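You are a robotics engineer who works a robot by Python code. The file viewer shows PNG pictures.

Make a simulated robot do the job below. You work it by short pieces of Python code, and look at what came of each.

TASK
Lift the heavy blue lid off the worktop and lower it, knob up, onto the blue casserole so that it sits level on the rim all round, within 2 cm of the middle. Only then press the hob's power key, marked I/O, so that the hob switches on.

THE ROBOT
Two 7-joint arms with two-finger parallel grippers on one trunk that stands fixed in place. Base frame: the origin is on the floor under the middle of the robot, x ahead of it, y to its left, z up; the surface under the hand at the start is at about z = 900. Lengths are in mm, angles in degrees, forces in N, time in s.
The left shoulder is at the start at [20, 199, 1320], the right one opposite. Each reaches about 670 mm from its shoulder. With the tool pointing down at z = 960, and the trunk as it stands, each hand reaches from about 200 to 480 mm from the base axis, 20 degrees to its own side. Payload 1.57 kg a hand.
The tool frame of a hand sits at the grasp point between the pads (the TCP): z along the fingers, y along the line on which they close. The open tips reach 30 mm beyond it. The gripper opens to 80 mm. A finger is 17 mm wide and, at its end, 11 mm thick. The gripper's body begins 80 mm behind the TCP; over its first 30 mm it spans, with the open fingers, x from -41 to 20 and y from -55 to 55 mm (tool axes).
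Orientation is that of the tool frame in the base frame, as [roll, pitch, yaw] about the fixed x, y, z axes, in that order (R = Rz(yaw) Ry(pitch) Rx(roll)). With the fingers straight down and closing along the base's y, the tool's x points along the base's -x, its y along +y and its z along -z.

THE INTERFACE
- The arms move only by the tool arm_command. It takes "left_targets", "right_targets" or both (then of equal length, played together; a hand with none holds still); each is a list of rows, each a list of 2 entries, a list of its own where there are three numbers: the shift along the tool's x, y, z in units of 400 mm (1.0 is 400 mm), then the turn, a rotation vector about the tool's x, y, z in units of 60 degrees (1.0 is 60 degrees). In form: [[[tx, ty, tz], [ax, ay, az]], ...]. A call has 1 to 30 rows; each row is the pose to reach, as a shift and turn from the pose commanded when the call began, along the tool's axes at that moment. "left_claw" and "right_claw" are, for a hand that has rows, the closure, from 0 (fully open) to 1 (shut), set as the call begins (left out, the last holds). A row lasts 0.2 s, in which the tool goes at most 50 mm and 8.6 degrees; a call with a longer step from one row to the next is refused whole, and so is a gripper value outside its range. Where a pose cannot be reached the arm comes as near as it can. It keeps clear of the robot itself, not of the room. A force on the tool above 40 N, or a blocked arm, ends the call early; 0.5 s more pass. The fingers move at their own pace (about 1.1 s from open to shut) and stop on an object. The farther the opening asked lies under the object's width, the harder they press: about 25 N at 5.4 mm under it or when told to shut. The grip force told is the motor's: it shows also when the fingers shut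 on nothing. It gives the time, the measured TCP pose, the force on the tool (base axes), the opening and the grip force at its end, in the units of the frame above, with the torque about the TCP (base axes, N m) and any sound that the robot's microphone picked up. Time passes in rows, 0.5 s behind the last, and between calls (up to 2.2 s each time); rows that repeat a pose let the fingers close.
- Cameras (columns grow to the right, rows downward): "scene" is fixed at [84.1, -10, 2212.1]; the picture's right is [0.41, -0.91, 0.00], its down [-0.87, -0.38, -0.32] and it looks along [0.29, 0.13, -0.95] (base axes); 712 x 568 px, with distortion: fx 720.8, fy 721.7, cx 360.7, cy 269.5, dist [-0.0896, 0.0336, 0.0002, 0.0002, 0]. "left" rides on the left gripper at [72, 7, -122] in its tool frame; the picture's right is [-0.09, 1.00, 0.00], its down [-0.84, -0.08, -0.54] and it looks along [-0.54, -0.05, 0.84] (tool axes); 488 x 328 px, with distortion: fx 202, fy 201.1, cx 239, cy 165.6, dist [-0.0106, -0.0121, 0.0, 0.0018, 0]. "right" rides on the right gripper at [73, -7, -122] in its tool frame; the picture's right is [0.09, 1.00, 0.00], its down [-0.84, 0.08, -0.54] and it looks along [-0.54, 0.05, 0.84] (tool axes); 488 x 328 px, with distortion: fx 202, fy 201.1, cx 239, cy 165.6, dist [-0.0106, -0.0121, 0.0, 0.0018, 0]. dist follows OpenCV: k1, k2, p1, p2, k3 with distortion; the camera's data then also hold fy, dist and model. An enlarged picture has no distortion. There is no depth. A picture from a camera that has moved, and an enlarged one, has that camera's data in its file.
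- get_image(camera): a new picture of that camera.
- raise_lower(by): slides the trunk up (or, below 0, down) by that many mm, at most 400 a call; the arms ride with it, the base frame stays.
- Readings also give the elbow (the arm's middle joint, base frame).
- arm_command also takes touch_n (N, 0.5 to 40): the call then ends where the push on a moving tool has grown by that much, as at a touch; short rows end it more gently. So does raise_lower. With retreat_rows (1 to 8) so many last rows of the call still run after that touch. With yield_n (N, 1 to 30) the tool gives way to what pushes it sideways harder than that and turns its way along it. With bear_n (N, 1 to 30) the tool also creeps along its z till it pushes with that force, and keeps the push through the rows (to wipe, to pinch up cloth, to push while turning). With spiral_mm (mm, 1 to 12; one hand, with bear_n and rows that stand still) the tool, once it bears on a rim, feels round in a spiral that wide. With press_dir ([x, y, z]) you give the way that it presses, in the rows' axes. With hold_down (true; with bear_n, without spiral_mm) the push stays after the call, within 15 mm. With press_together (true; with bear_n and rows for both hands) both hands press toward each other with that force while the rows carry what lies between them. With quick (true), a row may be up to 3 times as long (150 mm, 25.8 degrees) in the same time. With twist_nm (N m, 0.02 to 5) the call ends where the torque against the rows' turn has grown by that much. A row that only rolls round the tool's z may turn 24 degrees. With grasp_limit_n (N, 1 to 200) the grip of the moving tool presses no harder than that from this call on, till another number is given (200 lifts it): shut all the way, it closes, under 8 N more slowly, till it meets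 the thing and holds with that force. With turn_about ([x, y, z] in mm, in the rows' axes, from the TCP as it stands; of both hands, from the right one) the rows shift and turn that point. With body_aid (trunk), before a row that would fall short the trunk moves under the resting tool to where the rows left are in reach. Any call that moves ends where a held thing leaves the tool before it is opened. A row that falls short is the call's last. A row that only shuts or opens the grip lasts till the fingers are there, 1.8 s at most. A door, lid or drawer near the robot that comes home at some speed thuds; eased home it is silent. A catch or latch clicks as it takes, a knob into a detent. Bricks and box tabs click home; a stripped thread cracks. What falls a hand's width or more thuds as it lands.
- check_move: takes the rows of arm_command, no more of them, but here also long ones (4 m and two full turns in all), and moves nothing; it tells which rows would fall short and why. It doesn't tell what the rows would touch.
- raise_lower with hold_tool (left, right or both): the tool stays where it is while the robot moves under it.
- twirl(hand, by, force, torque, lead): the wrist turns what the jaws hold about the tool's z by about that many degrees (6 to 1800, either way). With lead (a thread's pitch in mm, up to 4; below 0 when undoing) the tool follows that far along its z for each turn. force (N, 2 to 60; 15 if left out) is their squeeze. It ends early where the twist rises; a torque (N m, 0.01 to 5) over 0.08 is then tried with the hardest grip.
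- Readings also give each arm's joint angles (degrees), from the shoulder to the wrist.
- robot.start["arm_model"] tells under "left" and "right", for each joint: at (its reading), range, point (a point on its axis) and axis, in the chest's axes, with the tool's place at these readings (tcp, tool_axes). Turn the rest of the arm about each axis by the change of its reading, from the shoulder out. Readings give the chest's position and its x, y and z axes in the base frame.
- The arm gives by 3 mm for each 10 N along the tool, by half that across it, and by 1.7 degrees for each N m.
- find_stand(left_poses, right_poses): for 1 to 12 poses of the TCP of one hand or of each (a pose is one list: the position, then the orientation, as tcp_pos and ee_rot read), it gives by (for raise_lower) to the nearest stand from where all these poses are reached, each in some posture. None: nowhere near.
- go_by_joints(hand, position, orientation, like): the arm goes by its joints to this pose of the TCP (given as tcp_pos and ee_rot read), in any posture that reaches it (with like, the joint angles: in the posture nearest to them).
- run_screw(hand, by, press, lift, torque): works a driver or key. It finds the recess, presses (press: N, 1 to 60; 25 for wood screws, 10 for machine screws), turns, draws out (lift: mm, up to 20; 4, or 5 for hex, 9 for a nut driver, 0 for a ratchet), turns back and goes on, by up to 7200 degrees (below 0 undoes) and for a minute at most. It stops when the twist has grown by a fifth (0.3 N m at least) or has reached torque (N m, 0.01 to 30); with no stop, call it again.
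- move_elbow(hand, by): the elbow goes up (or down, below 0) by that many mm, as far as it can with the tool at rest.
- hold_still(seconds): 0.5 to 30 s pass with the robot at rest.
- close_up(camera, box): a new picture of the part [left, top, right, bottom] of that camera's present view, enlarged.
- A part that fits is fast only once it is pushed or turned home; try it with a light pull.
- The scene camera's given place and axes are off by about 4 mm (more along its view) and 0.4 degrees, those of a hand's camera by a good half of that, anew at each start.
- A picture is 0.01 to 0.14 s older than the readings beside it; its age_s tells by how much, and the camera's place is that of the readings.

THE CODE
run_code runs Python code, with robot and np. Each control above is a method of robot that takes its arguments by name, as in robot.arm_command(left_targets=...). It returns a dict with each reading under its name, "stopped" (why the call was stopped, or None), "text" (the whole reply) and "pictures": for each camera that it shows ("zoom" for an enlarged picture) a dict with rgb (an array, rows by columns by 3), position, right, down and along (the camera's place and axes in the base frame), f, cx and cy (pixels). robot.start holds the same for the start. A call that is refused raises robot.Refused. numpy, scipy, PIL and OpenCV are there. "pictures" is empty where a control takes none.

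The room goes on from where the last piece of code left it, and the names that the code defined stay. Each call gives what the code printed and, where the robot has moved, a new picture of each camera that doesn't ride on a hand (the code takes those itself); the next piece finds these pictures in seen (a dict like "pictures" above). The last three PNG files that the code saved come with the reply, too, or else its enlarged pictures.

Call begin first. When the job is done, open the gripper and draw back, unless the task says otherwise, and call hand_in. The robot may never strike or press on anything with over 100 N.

Request:
begin()

```text
The code runs in /workdir/runs/start0.
time_s: 0.0
left_tcp_pos: [355.0, 342.8, 1210.8]
left_ee_rot: [-179.9, 0.0, -180.0]
left_force: [-1.4, 0.1, -0.1]
left_ft_torque: [-0.02, 0.0, -0.01]
left_finger_gap: 79.8
left_grip_force: 0.0
left_joint angles: [88.8, 60.2, -63.5, 83.2, 86.2, -115.2, 22.1]
left_elbow: [157.3, 393.2, 1328.5]
right_tcp_pos: [348.1, -23.4, 1155.2]
right_ee_rot: [180.0, 0.0, -179.9]
right_force: [-0.3, 0.8, 0.0]
right_ft_torque: [-0.01, 0.0, 0.03]
right_finger_gap: 79.8
right_grip_force: 0.1
right_joint angles: [83.1, 10.4, -69.9, 85.3, -98.7, 108.1, -107.7]
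right_elbow: [260.3, -220.0, 1301.1]
trunk travel left (down, up): [-695.0, 545.0]
chest position: [0.5, -0.6, 1319.8]
chest axes: [[1.0, 0.0, 0.0], [0.0, 1.0, 0.0], [0.0, 0.0, 1.0]]
at 0 s; pictures: scene
```

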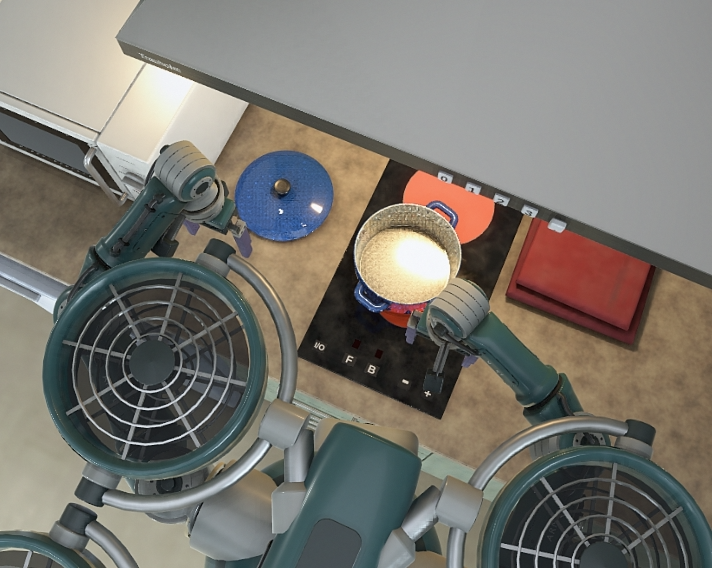

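```python
from PIL import Image
import cv2, json
print({k:v for k,v in robot.start.items() if k not in ('pictures','text')})
def save(p,name,scale=1):
    im=Image.fromarray(p['rgb'])
    if scale!=1: im=im.resize((int(im.width*scale),int(im.height*scale)),Image.LANCZOS)
    im.save(name)
L=robot.get_image(camera='left'); R=robot.get_image(camera='right')
print(L['text'])
print({k:v for k,v in L['pictures']['left'].items() if k!='rgb'})
save(L['pictures']['left'],'l.png',2); save(R['pictures']['right'],'r.png',2)
Z=robot.close_up(camera='scene',box=[220,130,520,430])
print({k:v for k,v in Z['pictures']['zoom'].items() if k!='rgb'}, Z['pictures']['zoom']['rgb'].shape)
save(Z['pictures']['zoom'],'z.png')
```

```text
{'stopped': None, 'time_s': 0.0, 'left_tcp_pos': [355.0, 342.8, 1210.8], 'left_ee_rot': [-179.9, 0.0, -180.0], 'left_force': [-1.4, 0.1, -0.1], 'left_ft_torque': [-0.02, 0.0, -0.01], 'left_finger_gap': 79.8, 'left_grip_force': 0.0, 'left_joint angles': [88.8, 60.2, -63.5, 83.2, 86.2, -115.2, 22.1], 'left_elbow': [157.3, 393.2, 1328.5], 'right_tcp_pos': [348.1, -23.4, 1155.2], 'right_ee_rot': [180.0, 0.0, -179.9], 'right_force': [-0.3, 0.8, 0.0], 'right_ft_torque': [-0.01, 0.0, 0.03], 'right_finger_gap': 79.8, 'right_grip_force': 0.1, 'right_joint angles': [83.1, 10.4, -69.9, 85.3, -98.7, 108.1, -107.7], 'right_elbow': [260.3, -220.0, 1301.1], 'trunk travel left (down, up)': [-695.0, 545.0], 'chest position': [0.5, -0.6, 1319.8], 'chest axes': [[1.0, 0.0, 0.0], [0.0, 1.0, 0.0], [0.0, 0.0, 1.0]], 'arm_model': {'left': {'at': [88.8, 60.21, -63.52, 83.24, 86.17, -115.17, 22.09], 'range': [[-66.0, 170.0], [-23.0, 147.0], [-147.0, 147.0], [2.0, 144.0], [-164.0, 164.0], [-115.0, 115.0], [-172.0, 172.0]], 'point': [[20.0, 137.8, 0.0], [20.0, 198.9, 0.0], [55.6, 261.2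, -0.7], [159.4, 394.9, 8.8], [229.2, 394.8, 37.2], [355.2, 343.8, 101.1], [355.2, 343.8, 46.1]], 'axis': [[0.0, -1.0, 0.0], [0.021, 0.0, 0.9998], [-0.4968, -0.8678, 0.0104], [0.368, -0.2215, -0.903], [-0.839, 0.3396, -0.4252], [-0.3753, -0.9269, 0.0004], [0.0002, 0.0004, 1.0]], 'slides': [False, False, False, False, False, False, False], 'tcp': [355.1, 343.8, -108.9], 'tool_axes': [[-1.0, -0.0008, 0.0002], [-0.0008, 1.0, -0.0004], [-0.0002, -0.0004, -1.0]]}, 'right': {'at': [83.12, 10.39, -69.86, 85.26, -98.72, 108.11, -107.72], 'range': [[-66.0, 170.0], [-23.0, 147.0], [-147.0, 147.0], [2.0, 144.0], [-164.0, 164.0], [-115.0, 115.0], [-172.0, 172.0]], 'point': [[20.0, -137.8, 0.0], [20.0, -198.9, 0.0], [90.1, -211.9, -8.5], [259.1, -217.9, -19.8], [304.6, -160.6, -1.6], [348.0, -24.7, 45.1], [348.0, -24.7, -9.9]], 'axis': [[0.0, -1.0, 0.0], [-0.1198, 0.0, -0.9928], [0.9765, -0.1803, -0.1178], [0.0508, -0.3386, 0.9395], [0.2892, 0.9054, 0.3107], [-0.9526, 0.3043, -0.0001], [0.0, -0.0002, -1.0]], 'slides': [False, False, False, False, False, False, False], 'tcp': [348.0, -24.7, -164.9], 'tool_axes': [[-1.0, 0.0, 0.0], [0.0, 1.0, -0.0002], [0.0, -0.0002, -1.0]]}}}
taken
{'position': array([ 282.9,  350.5, 1333. ]), 'right': array([ 0.0914,  0.9958, -0.0011]), 'down': array([ 0.8369, -0.0762,  0.542 ]), 'along': array([ 0.5397, -0.0504, -0.8404]), 'f': 202.0, 'cx': 239.0, 'cy': 165.6, 'fy': 201.1, 'dist': array([-0.0106, -0.0121,  0.    ,  0.0018,  0.    ]), 'model': 'radial', 'age_s': 0.134}
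{'position': array([  84.1,  -10. , 2212.1]), 'right': array([ 0.405 , -0.9143,  0.    ]), 'down': array([-0.8668, -0.384 , -0.3182]), 'along': array([ 0.2909,  0.1289, -0.948 ]), 'f': 1362.1, 'cx': 338.2, 'cy': 265.3, 'age_s': 0.121} (571, 712, 3)
at 0 s; pictures: l.png, r.png, z.png
```

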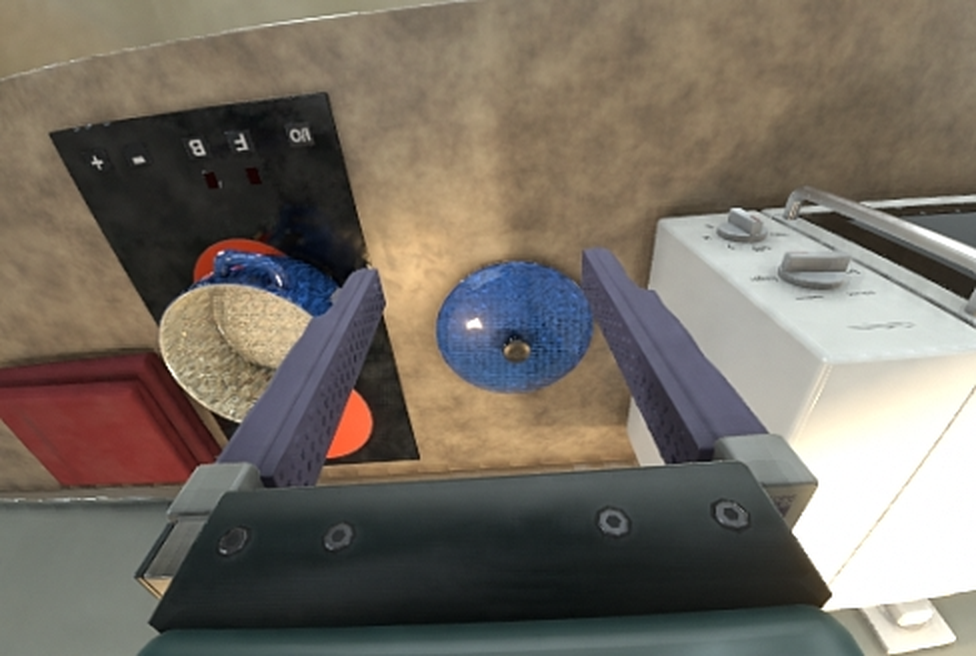

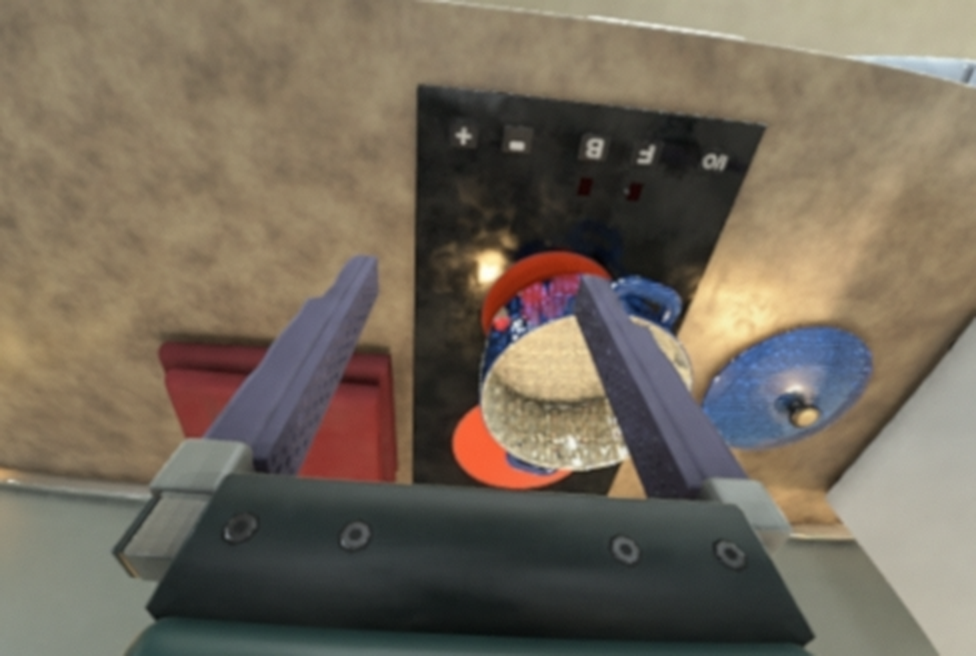

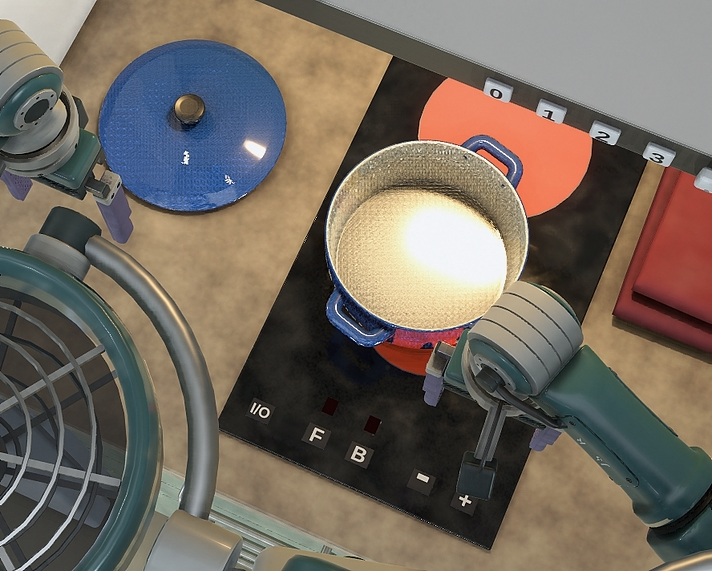

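```python
from scipy.spatial.transform import Rotation as Rot
from scipy.optimize import least_squares
def ray(p,u,v):
    if p.get('dist') is not None:
        K=np.array([[p['f'],0,p['cx']],[0,p.get('fy',p['f']),p['cy']],[0,0,1]])
        x,y=cv2.undistortPoints(np.array([[[u,v]]],float),K,np.array(p['dist'],float))[0,0]
    else:
        x=(u-p['cx'])/p['f']; y=(v-p['cy'])/p['f']
    d=x*np.array(p['right'])+y*np.array(p['down'])+np.array(p['along'])
    return np.array(p['position'],float), d/np.linalg.norm(d)
def onz(p,u,v,z):
    o,d=ray(p,u,v); return o+d*(z-o[2])/d[2]
def proj(p,P):
    P=np.atleast_2d(P)-np.array(p['position'])
    c=np.stack([P@p['right'],P@p['down'],P@p['along']],1)
    if p.get('dist') is not None:
        K=np.array([[p['f'],0,p['cx']],[0,p.get('fy',p['f']),p['cy']],[0,0,1]])
        return cv2.projectPoints(c,np.zeros(3),np.zeros(3),K,np.array(p['dist'],float))[0][:,0]
    return np.stack([p['f']*c[:,0]/c[:,2]+p['cx'],p['f']*c[:,1]/c[:,2]+p['cy']],1)
def tri(obs):
    A=np.zeros((3,3));b=np.zeros(3);rs=[ray(*o) for o in obs]
    for o,d in rs:
        M=np.eye(3)-np.outer(d,d);A+=M;b+=M@o
    P=np.linalg.solve(A,b)
    return P,[round(float(np.linalg.norm(np.cross(P-o,d))),1) for o,d in rs]
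np.set_printoptions(precision=1,suppress=True)
l0=L['pictures']['left']; r0=R['pictures']['right']; z0=Z['pictures']['zoom']
print('knob',tri([(l0,516/2,350/2),(r0,806/2,414/2),(z0,189,107)]))
print('IO',tri([(l0,299/2,134/2),(r0,714/2,161/2),(z0,260,410)]))
print('F',tri([(l0,240/2,143/2),(r0,646/2,154/2),(z0,317,435)]))
print('B',tri([(l0,197/2,148/2),(r0,594/2,148/2),(z0,359,453)]))
print('+',tri([(l0,97/2,162/2),(r0,463/2,135/2),(z0,465,501)]))
print('corner',tri([(l0,328/2,93/2),(r0,766/2,126/2),(z0,219,429)]))
print('corner',tri([(l0,50/2,132/2),(r0,418/2,85/2),(z0,490,549)]))
a=robot.close_up(camera='left',box=[205,120,310,205])['pictures']['zoom'];save(a,'a.png')
b=robot.close_up(camera='scene',box=[225,140,345,250])['pictures']['zoom'];save(b,'b.png')
c=robot.close_up(camera='scene',box=[335,185,485,335])['pictures']['zoom'];save(c,'c.png')
```

```text
knob (array([565.2, 370.2, 944.8]), [2.2, 0.7, 1.9])
IO (array([317. , 175.7, 910. ]), [1.7, 1.9, 0.8])
F (array([317.7, 115.5, 910. ]), [0.7, 1.4, 0.8])
B (array([317.6,  71. , 909.8]), [0.8, 1.2, 0.5])
+ (array([317.5, -39.4, 909.1]), [0.2, 1.5, 1.3])
corner (array([285.9, 209.1, 903.7]), [1.9, 3.0, 3.3])
corner (array([285. , -77.9, 904.6]), [1.2, 1.6, 0.6])
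at 0 s; pictures: a.png, b.png, c.png
```

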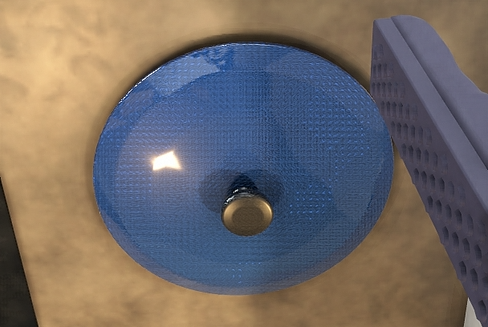

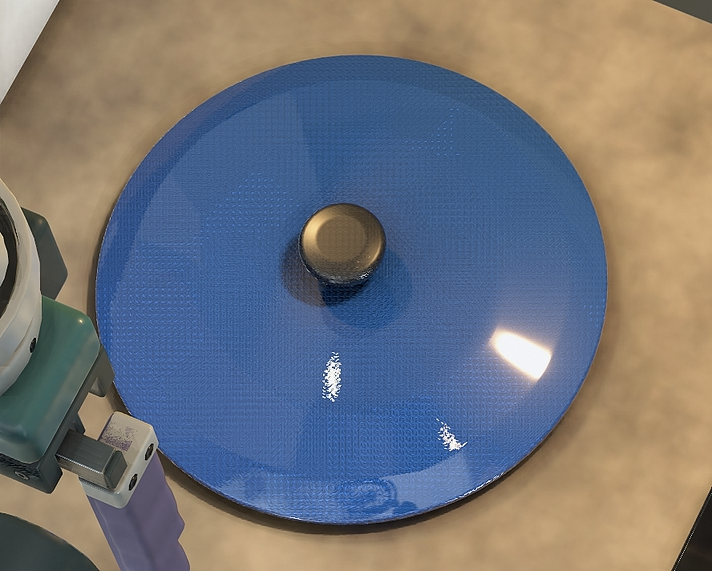

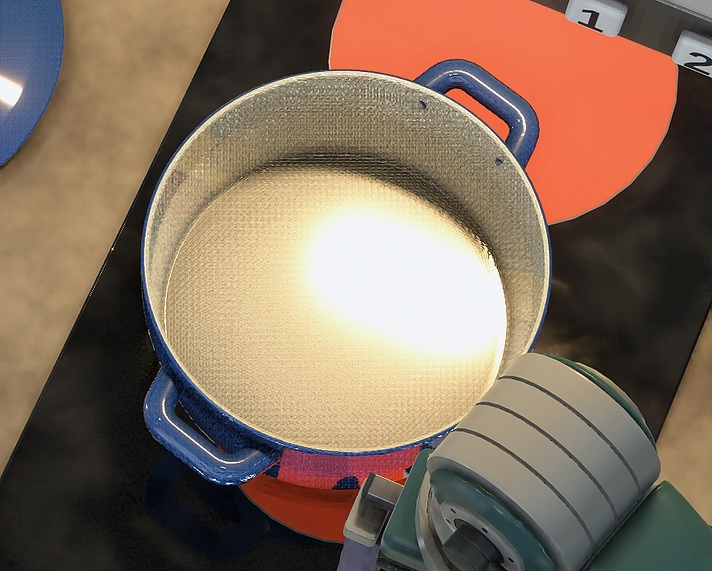

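```python
def fitcirc(obs,x0):
    def res(x):
        r=[]
        for p,pts in obs:
            for u,v in pts:
                P=onz(p,u,v,x[2]); r.append(np.hypot(P[0]-x[0],P[1]-x[1])-x[3])
        return r
    s=least_squares(res,x0); return s.x,np.array(s.fun)
potc=[(350,69),(250,89),(180,150),(142,250),(160,345),(230,425),(330,454),(420,444),(540,330),(551,270),(530,180),(440,92)]
potl=[(160,340),(175,301),(215,284),(260,287),(300,306),(178,385),(215,410)]
potr=[(481,400),(500,352),(550,322),(640,318),(680,345),(692,385),(570,470),(520,456),(620,460)]
print(fitcirc([(c,potc),(l0,[(u/2,v/2) for u,v in potl]),(r0,[(u/2,v/2) for u,v in potr])],[480,90,1000,95]))
lida=[(93,170),(120,100),(170,61),(240,43),(310,54),(365,90),(393,165),(370,235),(310,280),(240,294),(170,276),(115,228)]
lidb=[(355,55),(250,75),(160,140),(105,235),(96,300),(200,485),(340,524),(460,499),(560,420),(607,290),(580,180),(480,85)]
print(fitcirc([(a,lida),(b,lidb)],[565,370,910,95]))
print('knobtop',tri([(a,248,215),(b,342,238)]))
print(fitcirc([(a,[(222,214),(273,214),(248,236),(248,194)]),(b,[(300,244),(385,244),(342,203),(342,282)])],[565,370,940,16]))
# worktop edge and microwave
for u,v in [(0,78),(250,30),(450,2)]: print(onz(l0,u/2,v/2,900))
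for u,v in [(657,220),(628,430)]: print('mw',onz(l0,u/2,v/2,900))
def Rtool(tilt,az):
    # tool z tilted from down toward azimuth az
    return Rot.from_euler('z',az,degrees=True)*Rot.from_euler('y',-tilt,degrees=True)*Rot.from_euler('xyz',[180,0,180],degrees=True)
def eul(Rm): return list(Rm.as_euler('xyz',degrees=True))
for tilt in [0,15,30,40,50,60]:
    for az in [17]:
        print(tilt,az,Rtool(tilt,az).apply([0,0,1]),robot.find_stand(left_poses=[[565,370,938]+eul(Rtool(tilt,az))])['text'])
```

```text
(array([521.1,  91.6, 996.5,  96.7]), array([-0.5, -0.2, -1.6, -0.3,  1.7,  3.3,  0.9,  1.1,  0.7,  0.1, -0.1,
       -0.3, -1.2, -1. , -0.1,  1.7,  0.8,  2.5, -3.6, -0.2,  0.7, -2.5,
       -2.5, -2.2, -0.8,  3.6, -0.6,  0.7]))
(array([567.3, 371.5, 902.9,  98.6]), array([ 1.9,  1.8,  0.9, -0.3, -1.2, -1. , -1.1,  1.6,  1.6,  0.7, -2.5,
       -2.6,  0.3,  1.1, -0.1, -0.4, -0.5,  0.3, -0.2,  0.2,  0.3,  0. ,
       -0.4, -0.5]))
knobtop (array([568.8, 371.3, 940.5]), [0.8, 0.8])
(array([567. , 370.3, 942.5,  16. ]), array([-0.1, -0.3, -0. ,  0.1, -0. , -0.1,  0.3,  0.2]))
[ 228.1 -109.7  900. ]
[229.7 154.4 900. ]
[228.8 330.9 900. ]
mw [435.1 530.7 900. ]
mw [760.  534.5 900. ]
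0 17 [-0.  0. -1.] by: None
15 17 [ 0.2  0.1 -1. ] by: None
30 17 [ 0.5  0.1 -0.9] by: None
40 17 [ 0.6  0.2 -0.8] by: -200.0
50 17 [ 0.7  0.2 -0.6] by: -200.0
60 17 [ 0.8  0.3 -0.5] by: -300.0
at 0 s; pictures: scene
```

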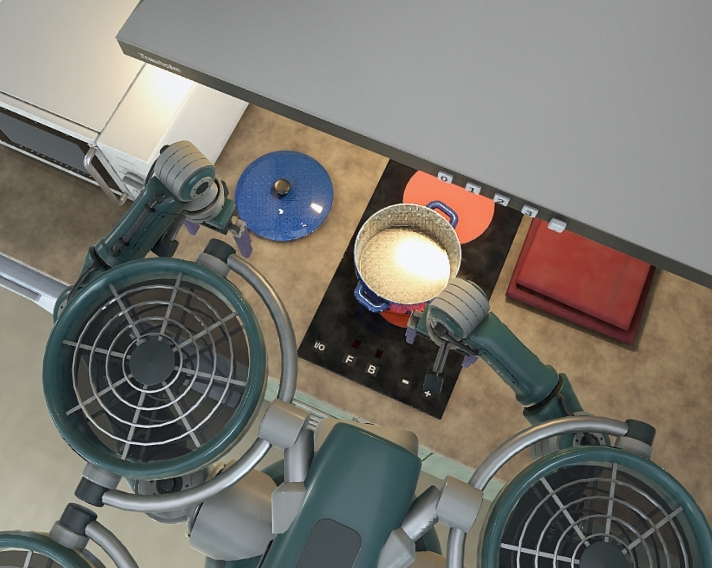

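```python
state=dict(robot.start)
def upd(r):
    for k,v in r.items():
        if k not in('pictures','text'): state[k]=v
    return r
def pose(h): return np.array(state[h+'_tcp_pos'],float), Rot.from_euler('xyz',state[h+'_ee_rot'],degrees=True)
def rows_to(h,P,Rm=None,step=30,astep=6,frm=None,n=None,hold=0):
    p0,R0=frm if frm is not None else pose(h)
    if Rm is None: Rm=R0
    d=R0.inv().apply(np.array(P,float)-p0); rv=np.degrees((R0.inv()*Rm).as_rotvec())
    if n is None: n=int(max(1,np.ceil(np.linalg.norm(d)/step),np.ceil(np.linalg.norm(rv)/astep)))
    rows=[[list(d*(i/n)/400),list(rv*(i/n)/60)] for i in range(1,n+1)]
    return rows+[rows[-1]]*hold
def show(r,h):
    print('stop:',r['stopped'],'t',r['time_s'],{k[len(h)+1:]:v for k,v in r.items() if k.startswith(h+'_')})
    if 'sound' in r['text'].lower() or 'short' in r['text'].lower(): print('TEXT>>',r['text'])
def move(h,P,Rm=None,step=30,astep=6,frm=None,n=None,hold=0,**kw):
    rows=rows_to(h,P,Rm,step,astep,frm,n,hold)
    r=upd(robot.arm_command(**{h+'_targets':rows},**kw)); show(r,h); return r
def chk(h,P,Rm=None,**kw):
    print(robot.check_move(**{h+'_targets':rows_to(h,P,Rm,**kw)})['text'])
chk('right',[340,-230,1250],Rtool(20,0))
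chk('left',[430,330,1240],Rtool(42,15))
```

```text
right hand would fall short: row 4, 5, 6, 7, 8 (row 4: the arm would meet the robot's body; short by 16.0 mm and 1.0 degrees; the last pose is in reach with the trunk moved by 100.0 mm; with body_aid the robot looks for a place from which the rows are in reach)
left hand would fall short: row 1, 2, 3, 4, 5, 6, 7, 8 (row 1: the arm would meet the robot's body; short by 4.0 mm and 2.0 degrees; the last pose is in reach with the trunk moved by 50.0 mm; with body_aid the robot looks for a place from which the rows are in reach)
at 0 s; pictures: scene
```

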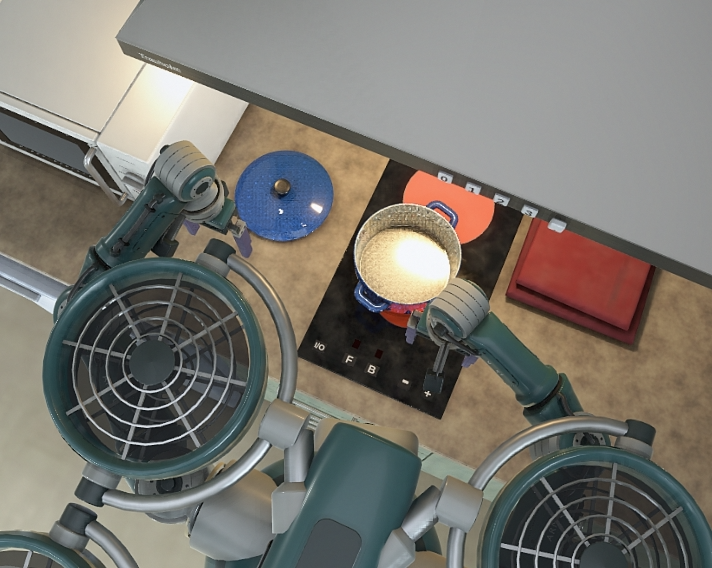

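```python
for P,t,az in [([400,-230,1200],20,0),([420,-250,1220],30,0),([400,-250,1180],10,0),([450,-250,1230],45,0),([460,-200,1230],45,25)]:
    print(P,t,az,end=' ');chk('right',P,Rtool(t,az))
for P,t,az in [([480,330,1200],42,15),([480,330,1220],42,15),([460,340,1180],42,15),([500,350,1200],42,15)]:
    print(P,t,az,end=' ');chk('left',P,Rtool(t,az))
for t in [35,38,42,45]:
  for az in [5,15]:
    print(t,az,robot.find_stand(left_poses=[[567,370,935]+eul(Rtool(t,az)),[567,370,1080]+eul(Rtool(t,az)),[521,92,1080]+eul(Rtool(t,az-20)),[521,92,1030]+eul(Rtool(t,az-20))])['text'])
```

```text
[400, -230, 1200] 20 0 right hand would fall short: row 7, 8 (row 7: the arm would meet the robot's body; short by 7.0 mm and 1.0 degrees; the last pose is in reach with the trunk moved by 50.0 mm; with body_aid the robot looks for a place from which the rows are in reach)
[420, -250, 1220] 30 0 right hand would fall short: row 6, 7, 8, 9 (row 6: the arm would meet the robot's body; short by 8.0 mm and 1.0 degrees; the last pose is in reach with the trunk moved by 50.0 mm; with body_aid the robot looks for a place from which the rows are in reach)
[400, -250, 1180] 10 0 every row is in reach
[450, -250, 1230] 45 0 right hand would fall short: row 6, 7, 8, 9 (row 6: the arm would meet the robot's body; short by 28.0 mm and 5.0 degrees; the last pose is in reach with the trunk moved by 50.0 mm; with body_aid the robot looks for a place from which the rows are in reach)
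[460, -200, 1230] 45 25 every row is in reach
[480, 330, 1200] 42 15 every row is in reach
[480, 330, 1220] 42 15 every row is in reach
[460, 340, 1180] 42 15 every row is in reach
[500, 350, 1200] 42 15 every row is in reach
35 5 by: None
35 15 by: None
38 5 by: None
38 15 by: None
42 5 by: None
42 15 by: None
45 5 by: None
45 15 by: -200.0
at 0 s; pictures: scene
```

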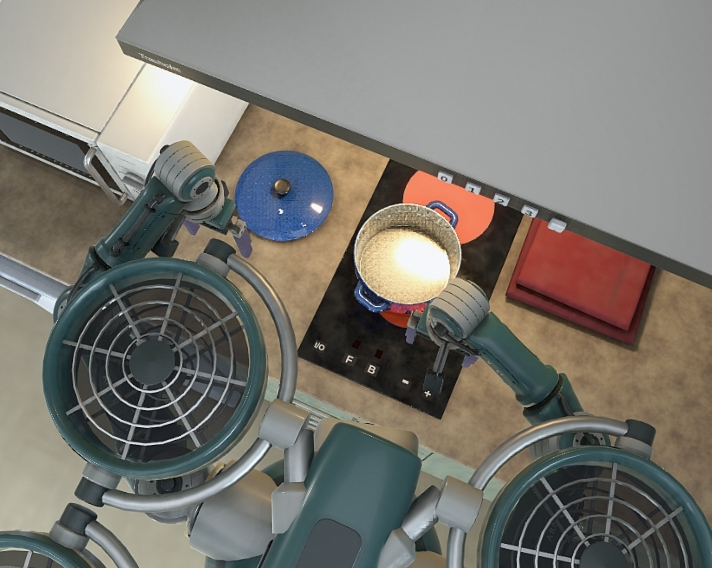

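```python
chk('right',[430,-180,1215],Rtool(40,35))
t=robot.check_move(right_targets=rows_to('right',[430,-180,1215],Rtool(40,35)))['text']
if 'every row' in t:
    move('right',[430,-180,1215],Rtool(40,35))
else:
    move('right',[460,-200,1230],Rtool(45,25))
move('left',[480,340,1210],Rtool(43,17))
```

```text
every row is in reach
stop: None t 2.9 {'tcp_pos': [429.6, -179.9, 1214.0], 'ee_rot': [-179.9, 40.1, -145.1], 'force': [-0.1, -0.9, 0.3], 'ft_torque': [0.0, -0.01, -0.01], 'finger_gap': 79.8, 'grip_force': 0.1, 'joint angles': [68.2, 56.6, -48.3, 109.2, -102.5, 76.4, -168.5], 'elbow': [163.7, -391.4, 1282.9]}
stop: None t 4.9 {'tcp_pos': [480.8, 340.3, 1209.9], 'ee_rot': [179.8, 43.1, -163.2], 'force': [0.0, 0.7, 0.7], 'ft_torque': [-0.03, -0.01, -0.01], 'finger_gap': 79.8, 'grip_force': 0.1, 'joint angles': [78.0, 61.7, -64.3, 98.1, 53.2, -77.9, 50.4], 'elbow': [154.1, 397.7, 1304.4]}
at 5 s; pictures: scene
```

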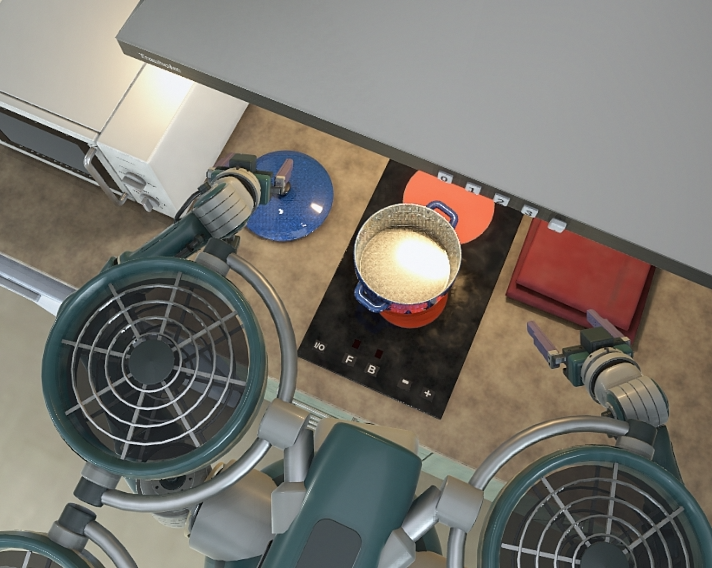

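```python
potz=robot.close_up(camera='scene',box=[335,185,485,335])['pictures']['zoom'];save(potz,'c.png')
r=upd(robot.raise_lower(by=-100)); print(r['text'])
l1=robot.get_image(camera='left')['pictures']['left']; r1=robot.get_image(camera='right')['pictures']['right']
save(l1,'l.png',2);save(r1,'r.png',2)
```

```text
time_s: 6.8
left_tcp_pos: [480.1, 339.9, 1110.8]
left_ee_rot: [179.8, 43.1, -163.2]
left_force: [-0.1, 0.3, 0.0]
left_ft_torque: [0.0, -0.01, 0.01]
left_finger_gap: 79.8
left_grip_force: 0.1
left_joint angles: [80.3, 62.1, -66.8, 98.1, 54.1, -77.5, 50.9]
left_elbow: [153.1, 401.1, 1209.3]
right_tcp_pos: [430.2, -181.5, 1115.2]
right_ee_rot: [-180.0, 40.1, -145.1]
right_force: [0.3, -0.9, -0.1]
right_ft_torque: [0.02, -0.04, 0.0]
right_finger_gap: 79.8
right_grip_force: 0.0
right_joint angles: [69.6, 57.1, -50.0, 109.2, -101.8, 75.6, -168.2]
right_elbow: [163.6, -388.4, 1183.9]
trunk travel left (down, up): [-595.0, 645.0]
chest position: [-0.4, -0.5, 1219.5]
chest axes: [[1.0, 0.0, 0.0], [0.0, 1.0, 0.0], [0.0, 0.0, 1.0]]
at 7 s; pictures: scene, c.png, l.png, r.png
```

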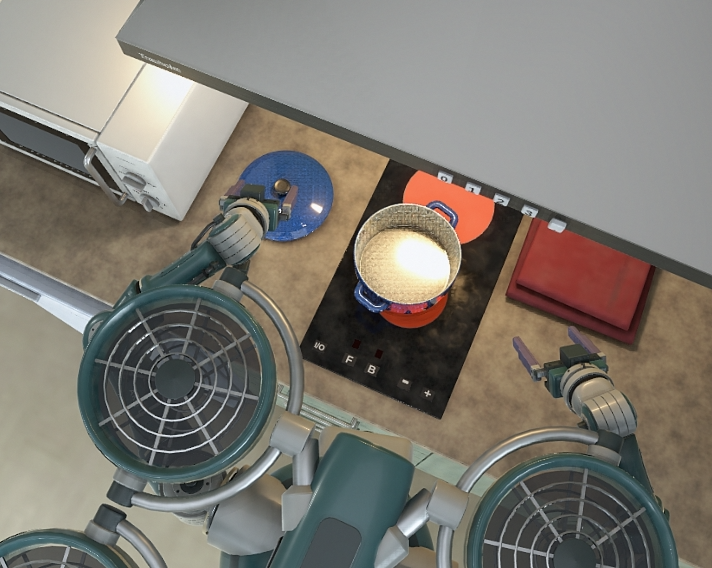

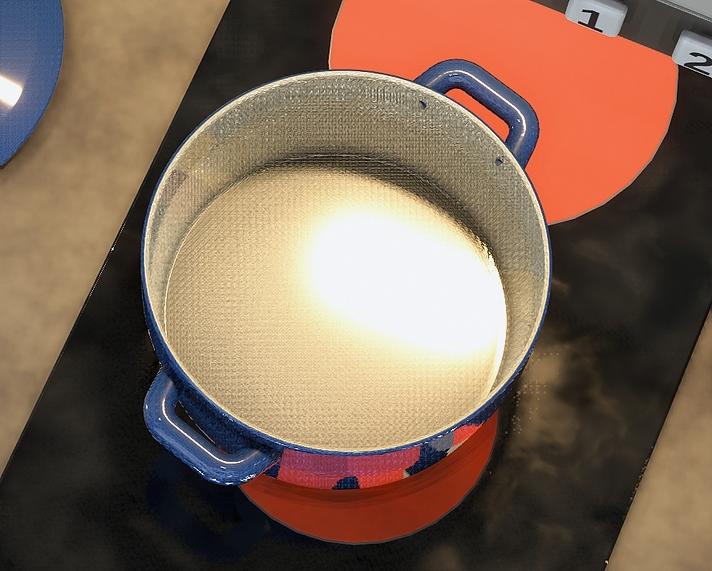

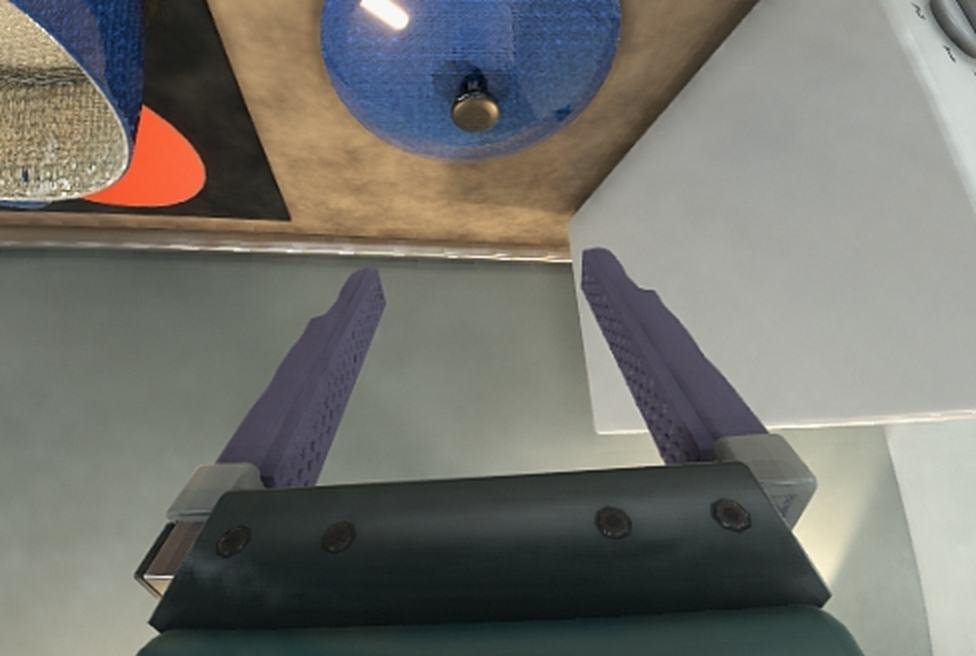

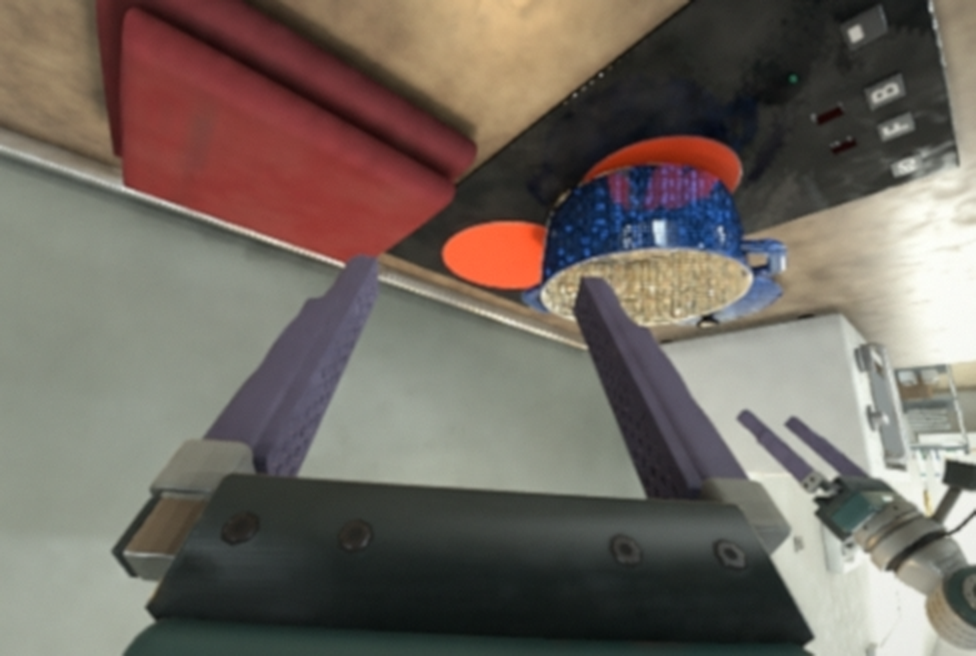

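```python
r=upd(robot.raise_lower(by=-100,touch_n=10)); print(r['text'])
l2=robot.get_image(camera='left')['pictures']['left']; r2=robot.get_image(camera='right')['pictures']['right']
save(l2,'l.png',2);save(r2,'r.png',2)
u,v=proj(l2,[567,370,925])[0]
k2=robot.close_up(camera='left',box=[int(u-45),int(v-30),int(u+45),int(v+30)])['pictures']['zoom'];save(k2,'k.png',2)
```

```text
time_s: 13.6
left_tcp_pos: [480.1, 341.1, 1010.4]
left_ee_rot: [179.8, 43.1, -163.2]
left_force: [0.8, 0.3, 0.1]
left_ft_torque: [0.03, -0.03, 0.02]
left_finger_gap: 79.8
left_grip_force: 0.1
left_joint angles: [79.0, 62.0, -65.6, 98.4, 53.5, -77.7, 50.8]
left_elbow: [151.1, 399.4, 1106.7]
right_tcp_pos: [430.7, -182.5, 1015.3]
right_ee_rot: [-179.9, 40.1, -145.1]
right_force: [-0.2, 0.5, 0.4]
right_ft_torque: [0.0, -0.05, 0.03]
right_finger_gap: 79.8
right_grip_force: 0.1
right_joint angles: [68.6, 56.9, -49.3, 109.3, -102.3, 75.7, -168.3]
right_elbow: [163.9, -389.2, 1084.5]
trunk travel left (down, up): [-495.0, 745.0]
chest position: [0.2, 0.1, 1122.1]
chest axes: [[1.0, 0.0, 0.0], [0.0, 1.0, 0.0], [0.0, 0.0, 1.0]]
at 14 s; pictures: scene, l.png, r.png, k.png
```

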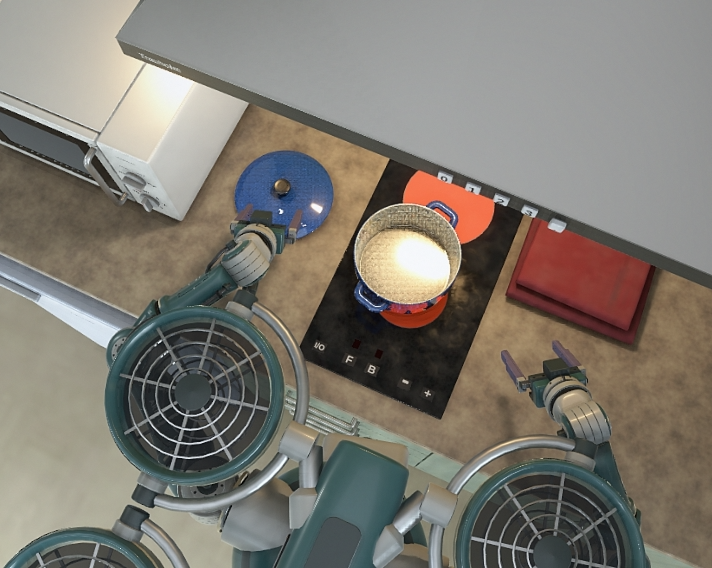

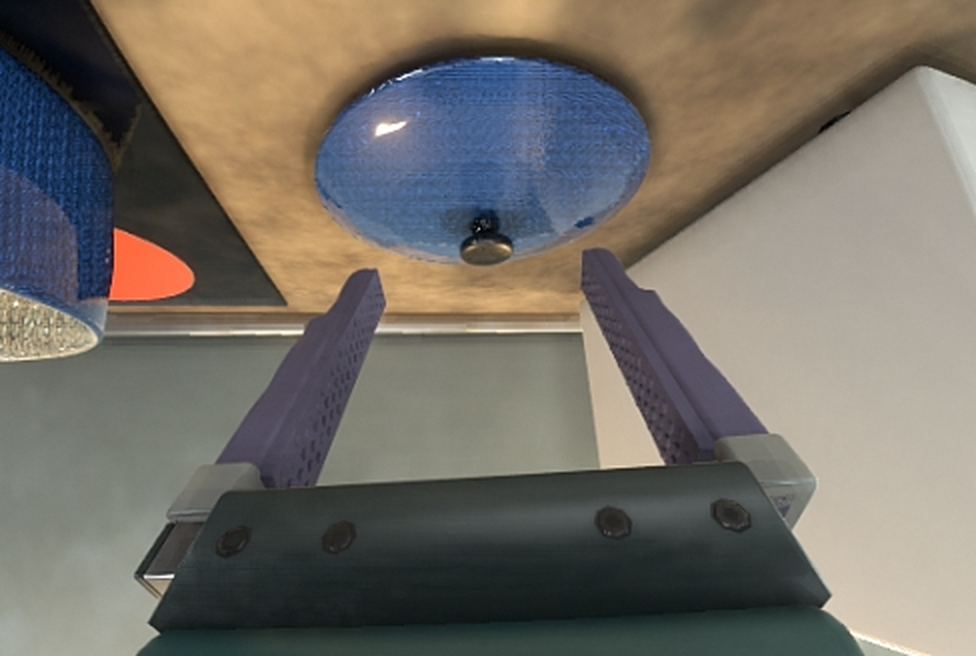

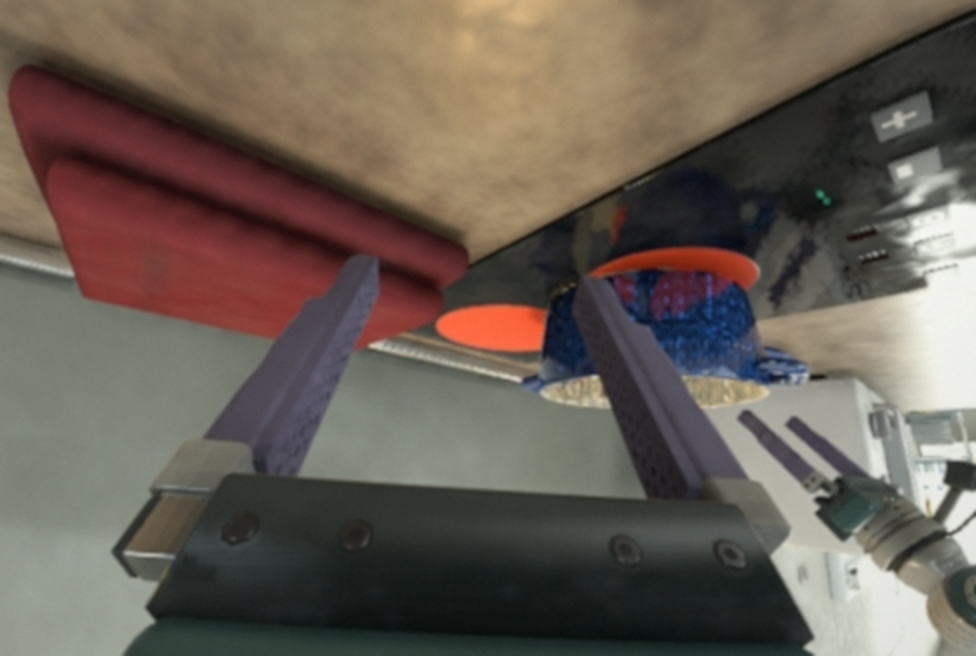

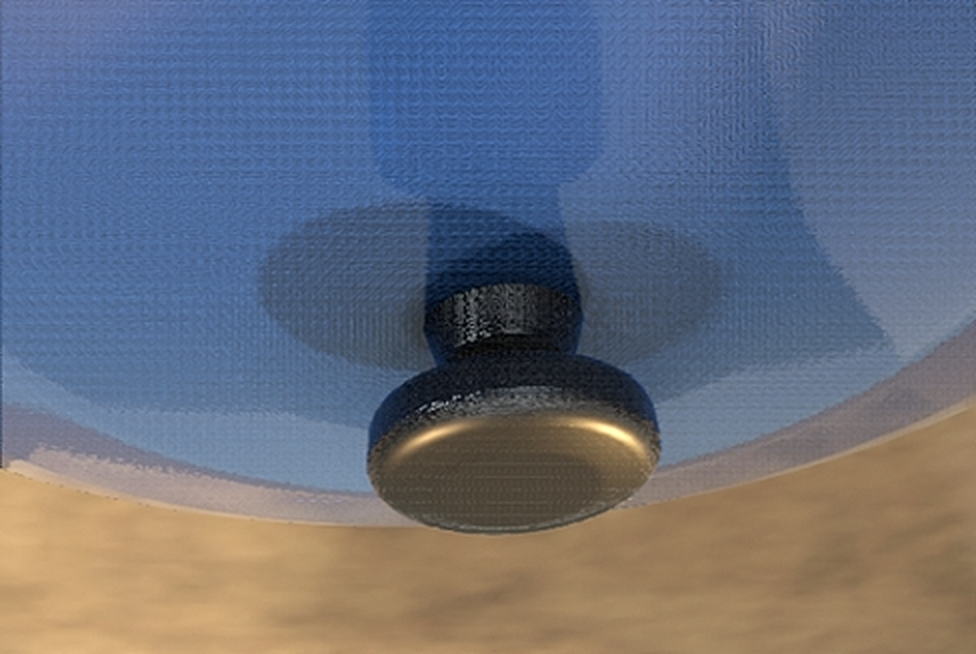

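```python
print(tri([(k2,514/2,474/2),(l1,476/2,114/2),(a,248,217)]))
print(tri([(k2,514/2,474/2),(l1,476/2,114/2),(a,248,217),(b,342,238)]))
lid2=[(315,165),(335,115),(400,72),(490,56),(580,70),(635,108),(651,150),(625,205),(550,250),(420,258),(345,218)]
print(fitcirc([(a,lida),(l2,[(u/2,v/2) for u,v in lid2])],[565,370,910,95]))
for zz in (915,920): print(onz(k2,502/2,325/2,zz))
Rg=Rtool(43,17)
chk('left',[510,352,960],Rg)
chk('left',[560,368,945],Rg)
chk('left',[575,373,930],Rg)
move('left',[505,351,958],Rg,step=15)
l3=robot.get_image(camera='left')['pictures']['left'];save(l3,'l.png',2)
u,v=proj(l3,[567,370,925])[0]
k3=robot.close_up(camera='left',box=[int(u-45),int(v-30),int(u+45),int(v+30)])['pictures']['zoom'];save(k3,'k.png',2)
```

```text
(array([566.5, 370.6, 942.5]), [0.8, 2.1, 1.4])
(array([568.3, 371.1, 941.3]), [1.1, 2.5, 0.9, 0.9])
(array([566.4, 371.6, 903.4,  98.9]), array([ 1.6,  1.1, -0. , -1.3, -2.2, -1.9, -1.7,  1.4,  1.7,  0.9, -2.4,
       -2.7,  1.4,  2.8,  2.4,  0.8,  0.1, -0.4, -0. ,  0.1,  2.6,  0.5,
       -4.7]))
[583.7 375.3 915. ]
[574.9 372.8 920. ]
every row is in reach
every row is in reach
every row is in reach
stop: None t 14.9 {'tcp_pos': [504.7, 350.3, 956.8], 'ee_rot': [179.8, 43.0, -163.3], 'force': [-0.4, 0.3, -0.1], 'ft_torque': [0.01, 0.01, -0.01], 'finger_gap': 79.8, 'grip_force': 0.1, 'joint angles': [72.5, 58.4, -67.6, 88.9, 49.0, -67.3, 49.6], 'elbow': [163.0, 391.2, 1085.0]}
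at 15 s; pictures: scene, l.png, k.png
```

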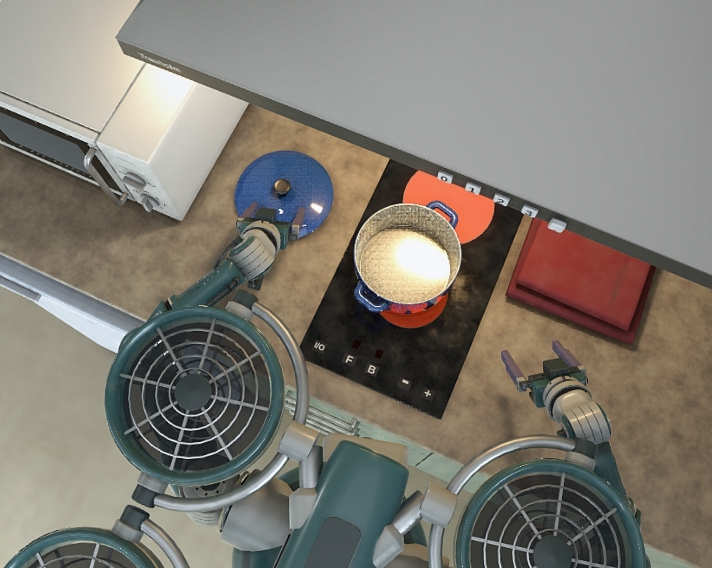

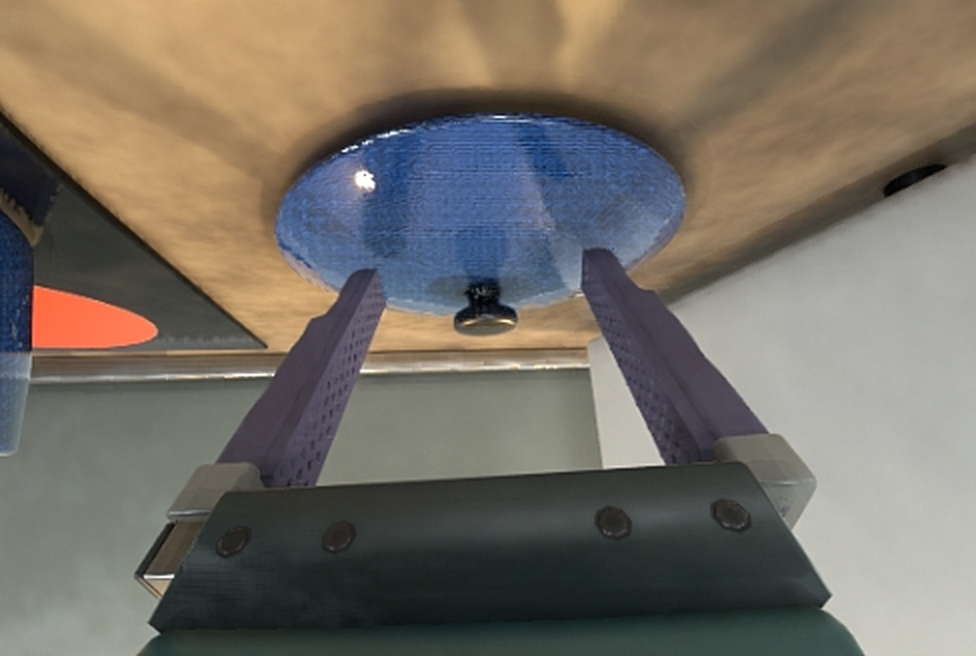

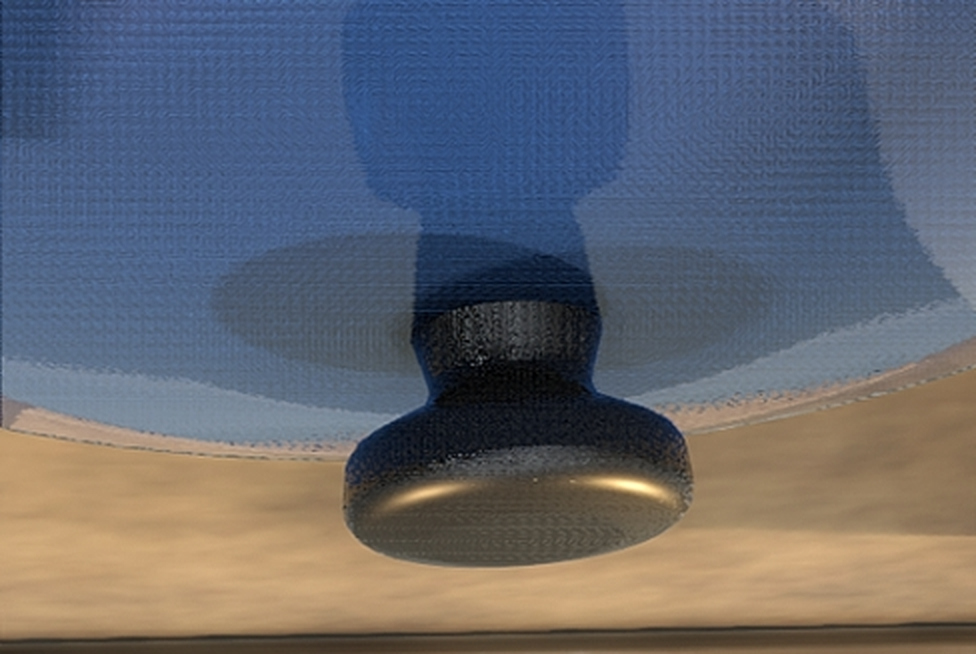

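```python
K,e=tri([(k2,514/2,474/2),(l1,476/2,114/2),(a,248,217),(k3,520/2,522/2)]);print(K,e)
def onaxis(p,u,v,C):
    o,d=ray(p,u,v); n=np.array([C[0]-o[0],C[1]-o[1],0]);n/=np.linalg.norm(n)
    t=((np.array(C)-o)@n)/(d@n); P=o+t*d; return P[2], np.cross(n,P-np.array(C))[2]
for nm,u,v in [('baseL',412,340),('baseR',602,325),('neckL',428,400),('neckR',593,388),('headL0',345,475),('headR0',688,450),('headL1',344,515),('headR1',692,495),('top',520,522)]:
    print(nm,np.round(onaxis(k3,u/2,v/2,K),1))
lid3=[(276,232),(300,175),(380,130),(490,114),(590,122),(660,157),(686,205),(660,250),(300,278),(420,311),(545,308)]
print(fitcirc([(a,lida),(l3,[(u/2,v/2) for u,v in lid3])],[565,370,910,95]))
print(fitcirc([(b,lidb),(l3,[(u/2,v/2) for u,v in lid3])],[565,370,910,95]))
def path_rows(h,pts,step=30,astep=6,frm=None):
    p0,R0=frm if frm is not None else pose(h)
    rows=[];pp,Rp=p0,R0
    for P,Rm in pts:
        P=np.array(P,float);rv=(Rp.inv()*Rm).as_rotvec()
        n=int(max(1,np.ceil(np.linalg.norm(P-pp)/step),np.ceil(np.degrees(np.linalg.norm(rv))/astep)))
        for i in range(1,n+1):
            Pi=pp+(P-pp)*i/n;Ri=Rp*Rot.from_rotvec(rv*i/n)
            rows.append([list(R0.inv().apply(Pi-p0)/400),list(np.degrees((R0.inv()*Ri).as_rotvec())/60)])
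        pp,Rp=P,Ri
    return rows
for t in (43,48):
  for az2 in (-15,-25):
    rows=path_rows('left',[([557,367,948],Rtool(t,17)),([545,360,1085],Rtool(t,17)),([511,95,1085],Rtool(t,az2)),([511,95,1040],Rtool(t,az2))],step=35)
    print(t,az2,len(rows),robot.check_move(left_targets=rows)['text'])
```

```text
[565.3 370.3 943.8] [0.2, 2.2, 1.6, 0.5]
baseL [925.4  -9.1]
baseR [925.3   9.3]
neckL [931.6  -8. ]
neckR [931.6   7.9]
headL0 [938.5 -16.3]
headR0 [938.5  16.4]
headL1 [942.4 -16.6]
headR1 [942.9  16.4]
top [944.3   0. ]
(array([563.2, 370.5, 907.6,  98.5]), array([ 0.1, -0.4, -1.3, -2.3, -2.8, -2. , -1.4,  1.8,  1.9,  0.7, -3.1,
       -3.9,  0.1,  2.6,  3.8,  2.6,  2.4,  0.2, -0.9, -3.1,  2.4, -4.9,
        7.5]))
(array([564.4, 370.2, 907. ,  99.2]), array([ 0.5,  1.1, -0.7, -1.6, -2.1, -2. , -2.4, -1.7, -1. , -0.5, -0.4,
       -0.2, -0.7,  1.9,  3.4,  2.4,  2.4,  0.4, -0.5, -2.6,  1.6, -5.3,
        7.8]))
43 -15 16 every row is in reach
43 -25 16 every row is in reach
48 -15 16 every row is in reach
48 -25 16 every row is in reach
at 15 s; pictures: scene
```

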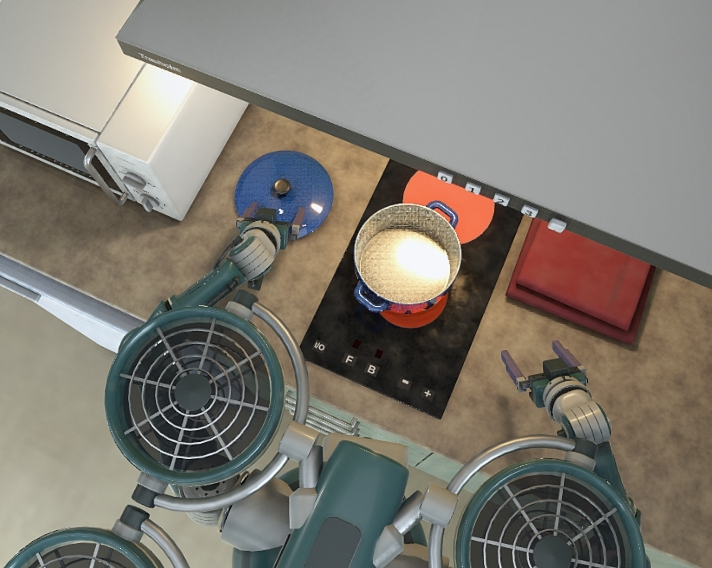

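```python
K=np.array([565.5,370.4,940.5]); zt=Rg.apply([0,0,1])
G=K-19*zt; print(G)
move('left',G+[0,0,8],Rg,step=10,left_claw=0.3,touch_n=6)
move('left',G+[0,0,0.5],Rg,step=3,touch_n=4)
l4=robot.get_image(camera='left')['pictures']['left'];save(l4,'l.png',2)
u,v=proj(l4,K)[0]
k4=robot.close_up(camera='left',box=[int(u-66),int(v-44),int(u+66),int(v+44)])['pictures']['zoom'];save(k4,'k.png',2)
s4=robot.close_up(camera='scene',box=[225,140,345,250])['pictures']['zoom'];save(s4,'s.png')
print(proj(k4,K)*2)
```

```text
[553.1 366.6 954.4]
stop: None t 17.3 {'tcp_pos': [553.9, 367.0, 961.8], 'ee_rot': [-179.6, 42.9, -162.8], 'force': [-0.4, 0.5, 0.1], 'ft_torque': [0.02, 0.0, -0.02], 'finger_gap': 56.1, 'grip_force': 0.0, 'joint angles': [76.6, 47.3, -66.4, 65.1, 52.2, -62.0, 36.2], 'elbow': [198.3, 357.8, 1090.5]}
stop: None t 18.2 {'tcp_pos': [552.0, 365.8, 956.1], 'ee_rot': [179.9, 42.9, -163.3], 'force': [0.3, 0.2, -0.6], 'ft_torque': [-0.01, -0.01, -0.02], 'finger_gap': 56.1, 'grip_force': 0.0, 'joint angles': [75.8, 47.3, -66.7, 65.6, 51.4, -61.6, 37.0], 'elbow': [196.7, 359.2, 1087.2]}
[[495.9 331.1]]
at 18 s; pictures: scene, l.png, k.png, s.png
```

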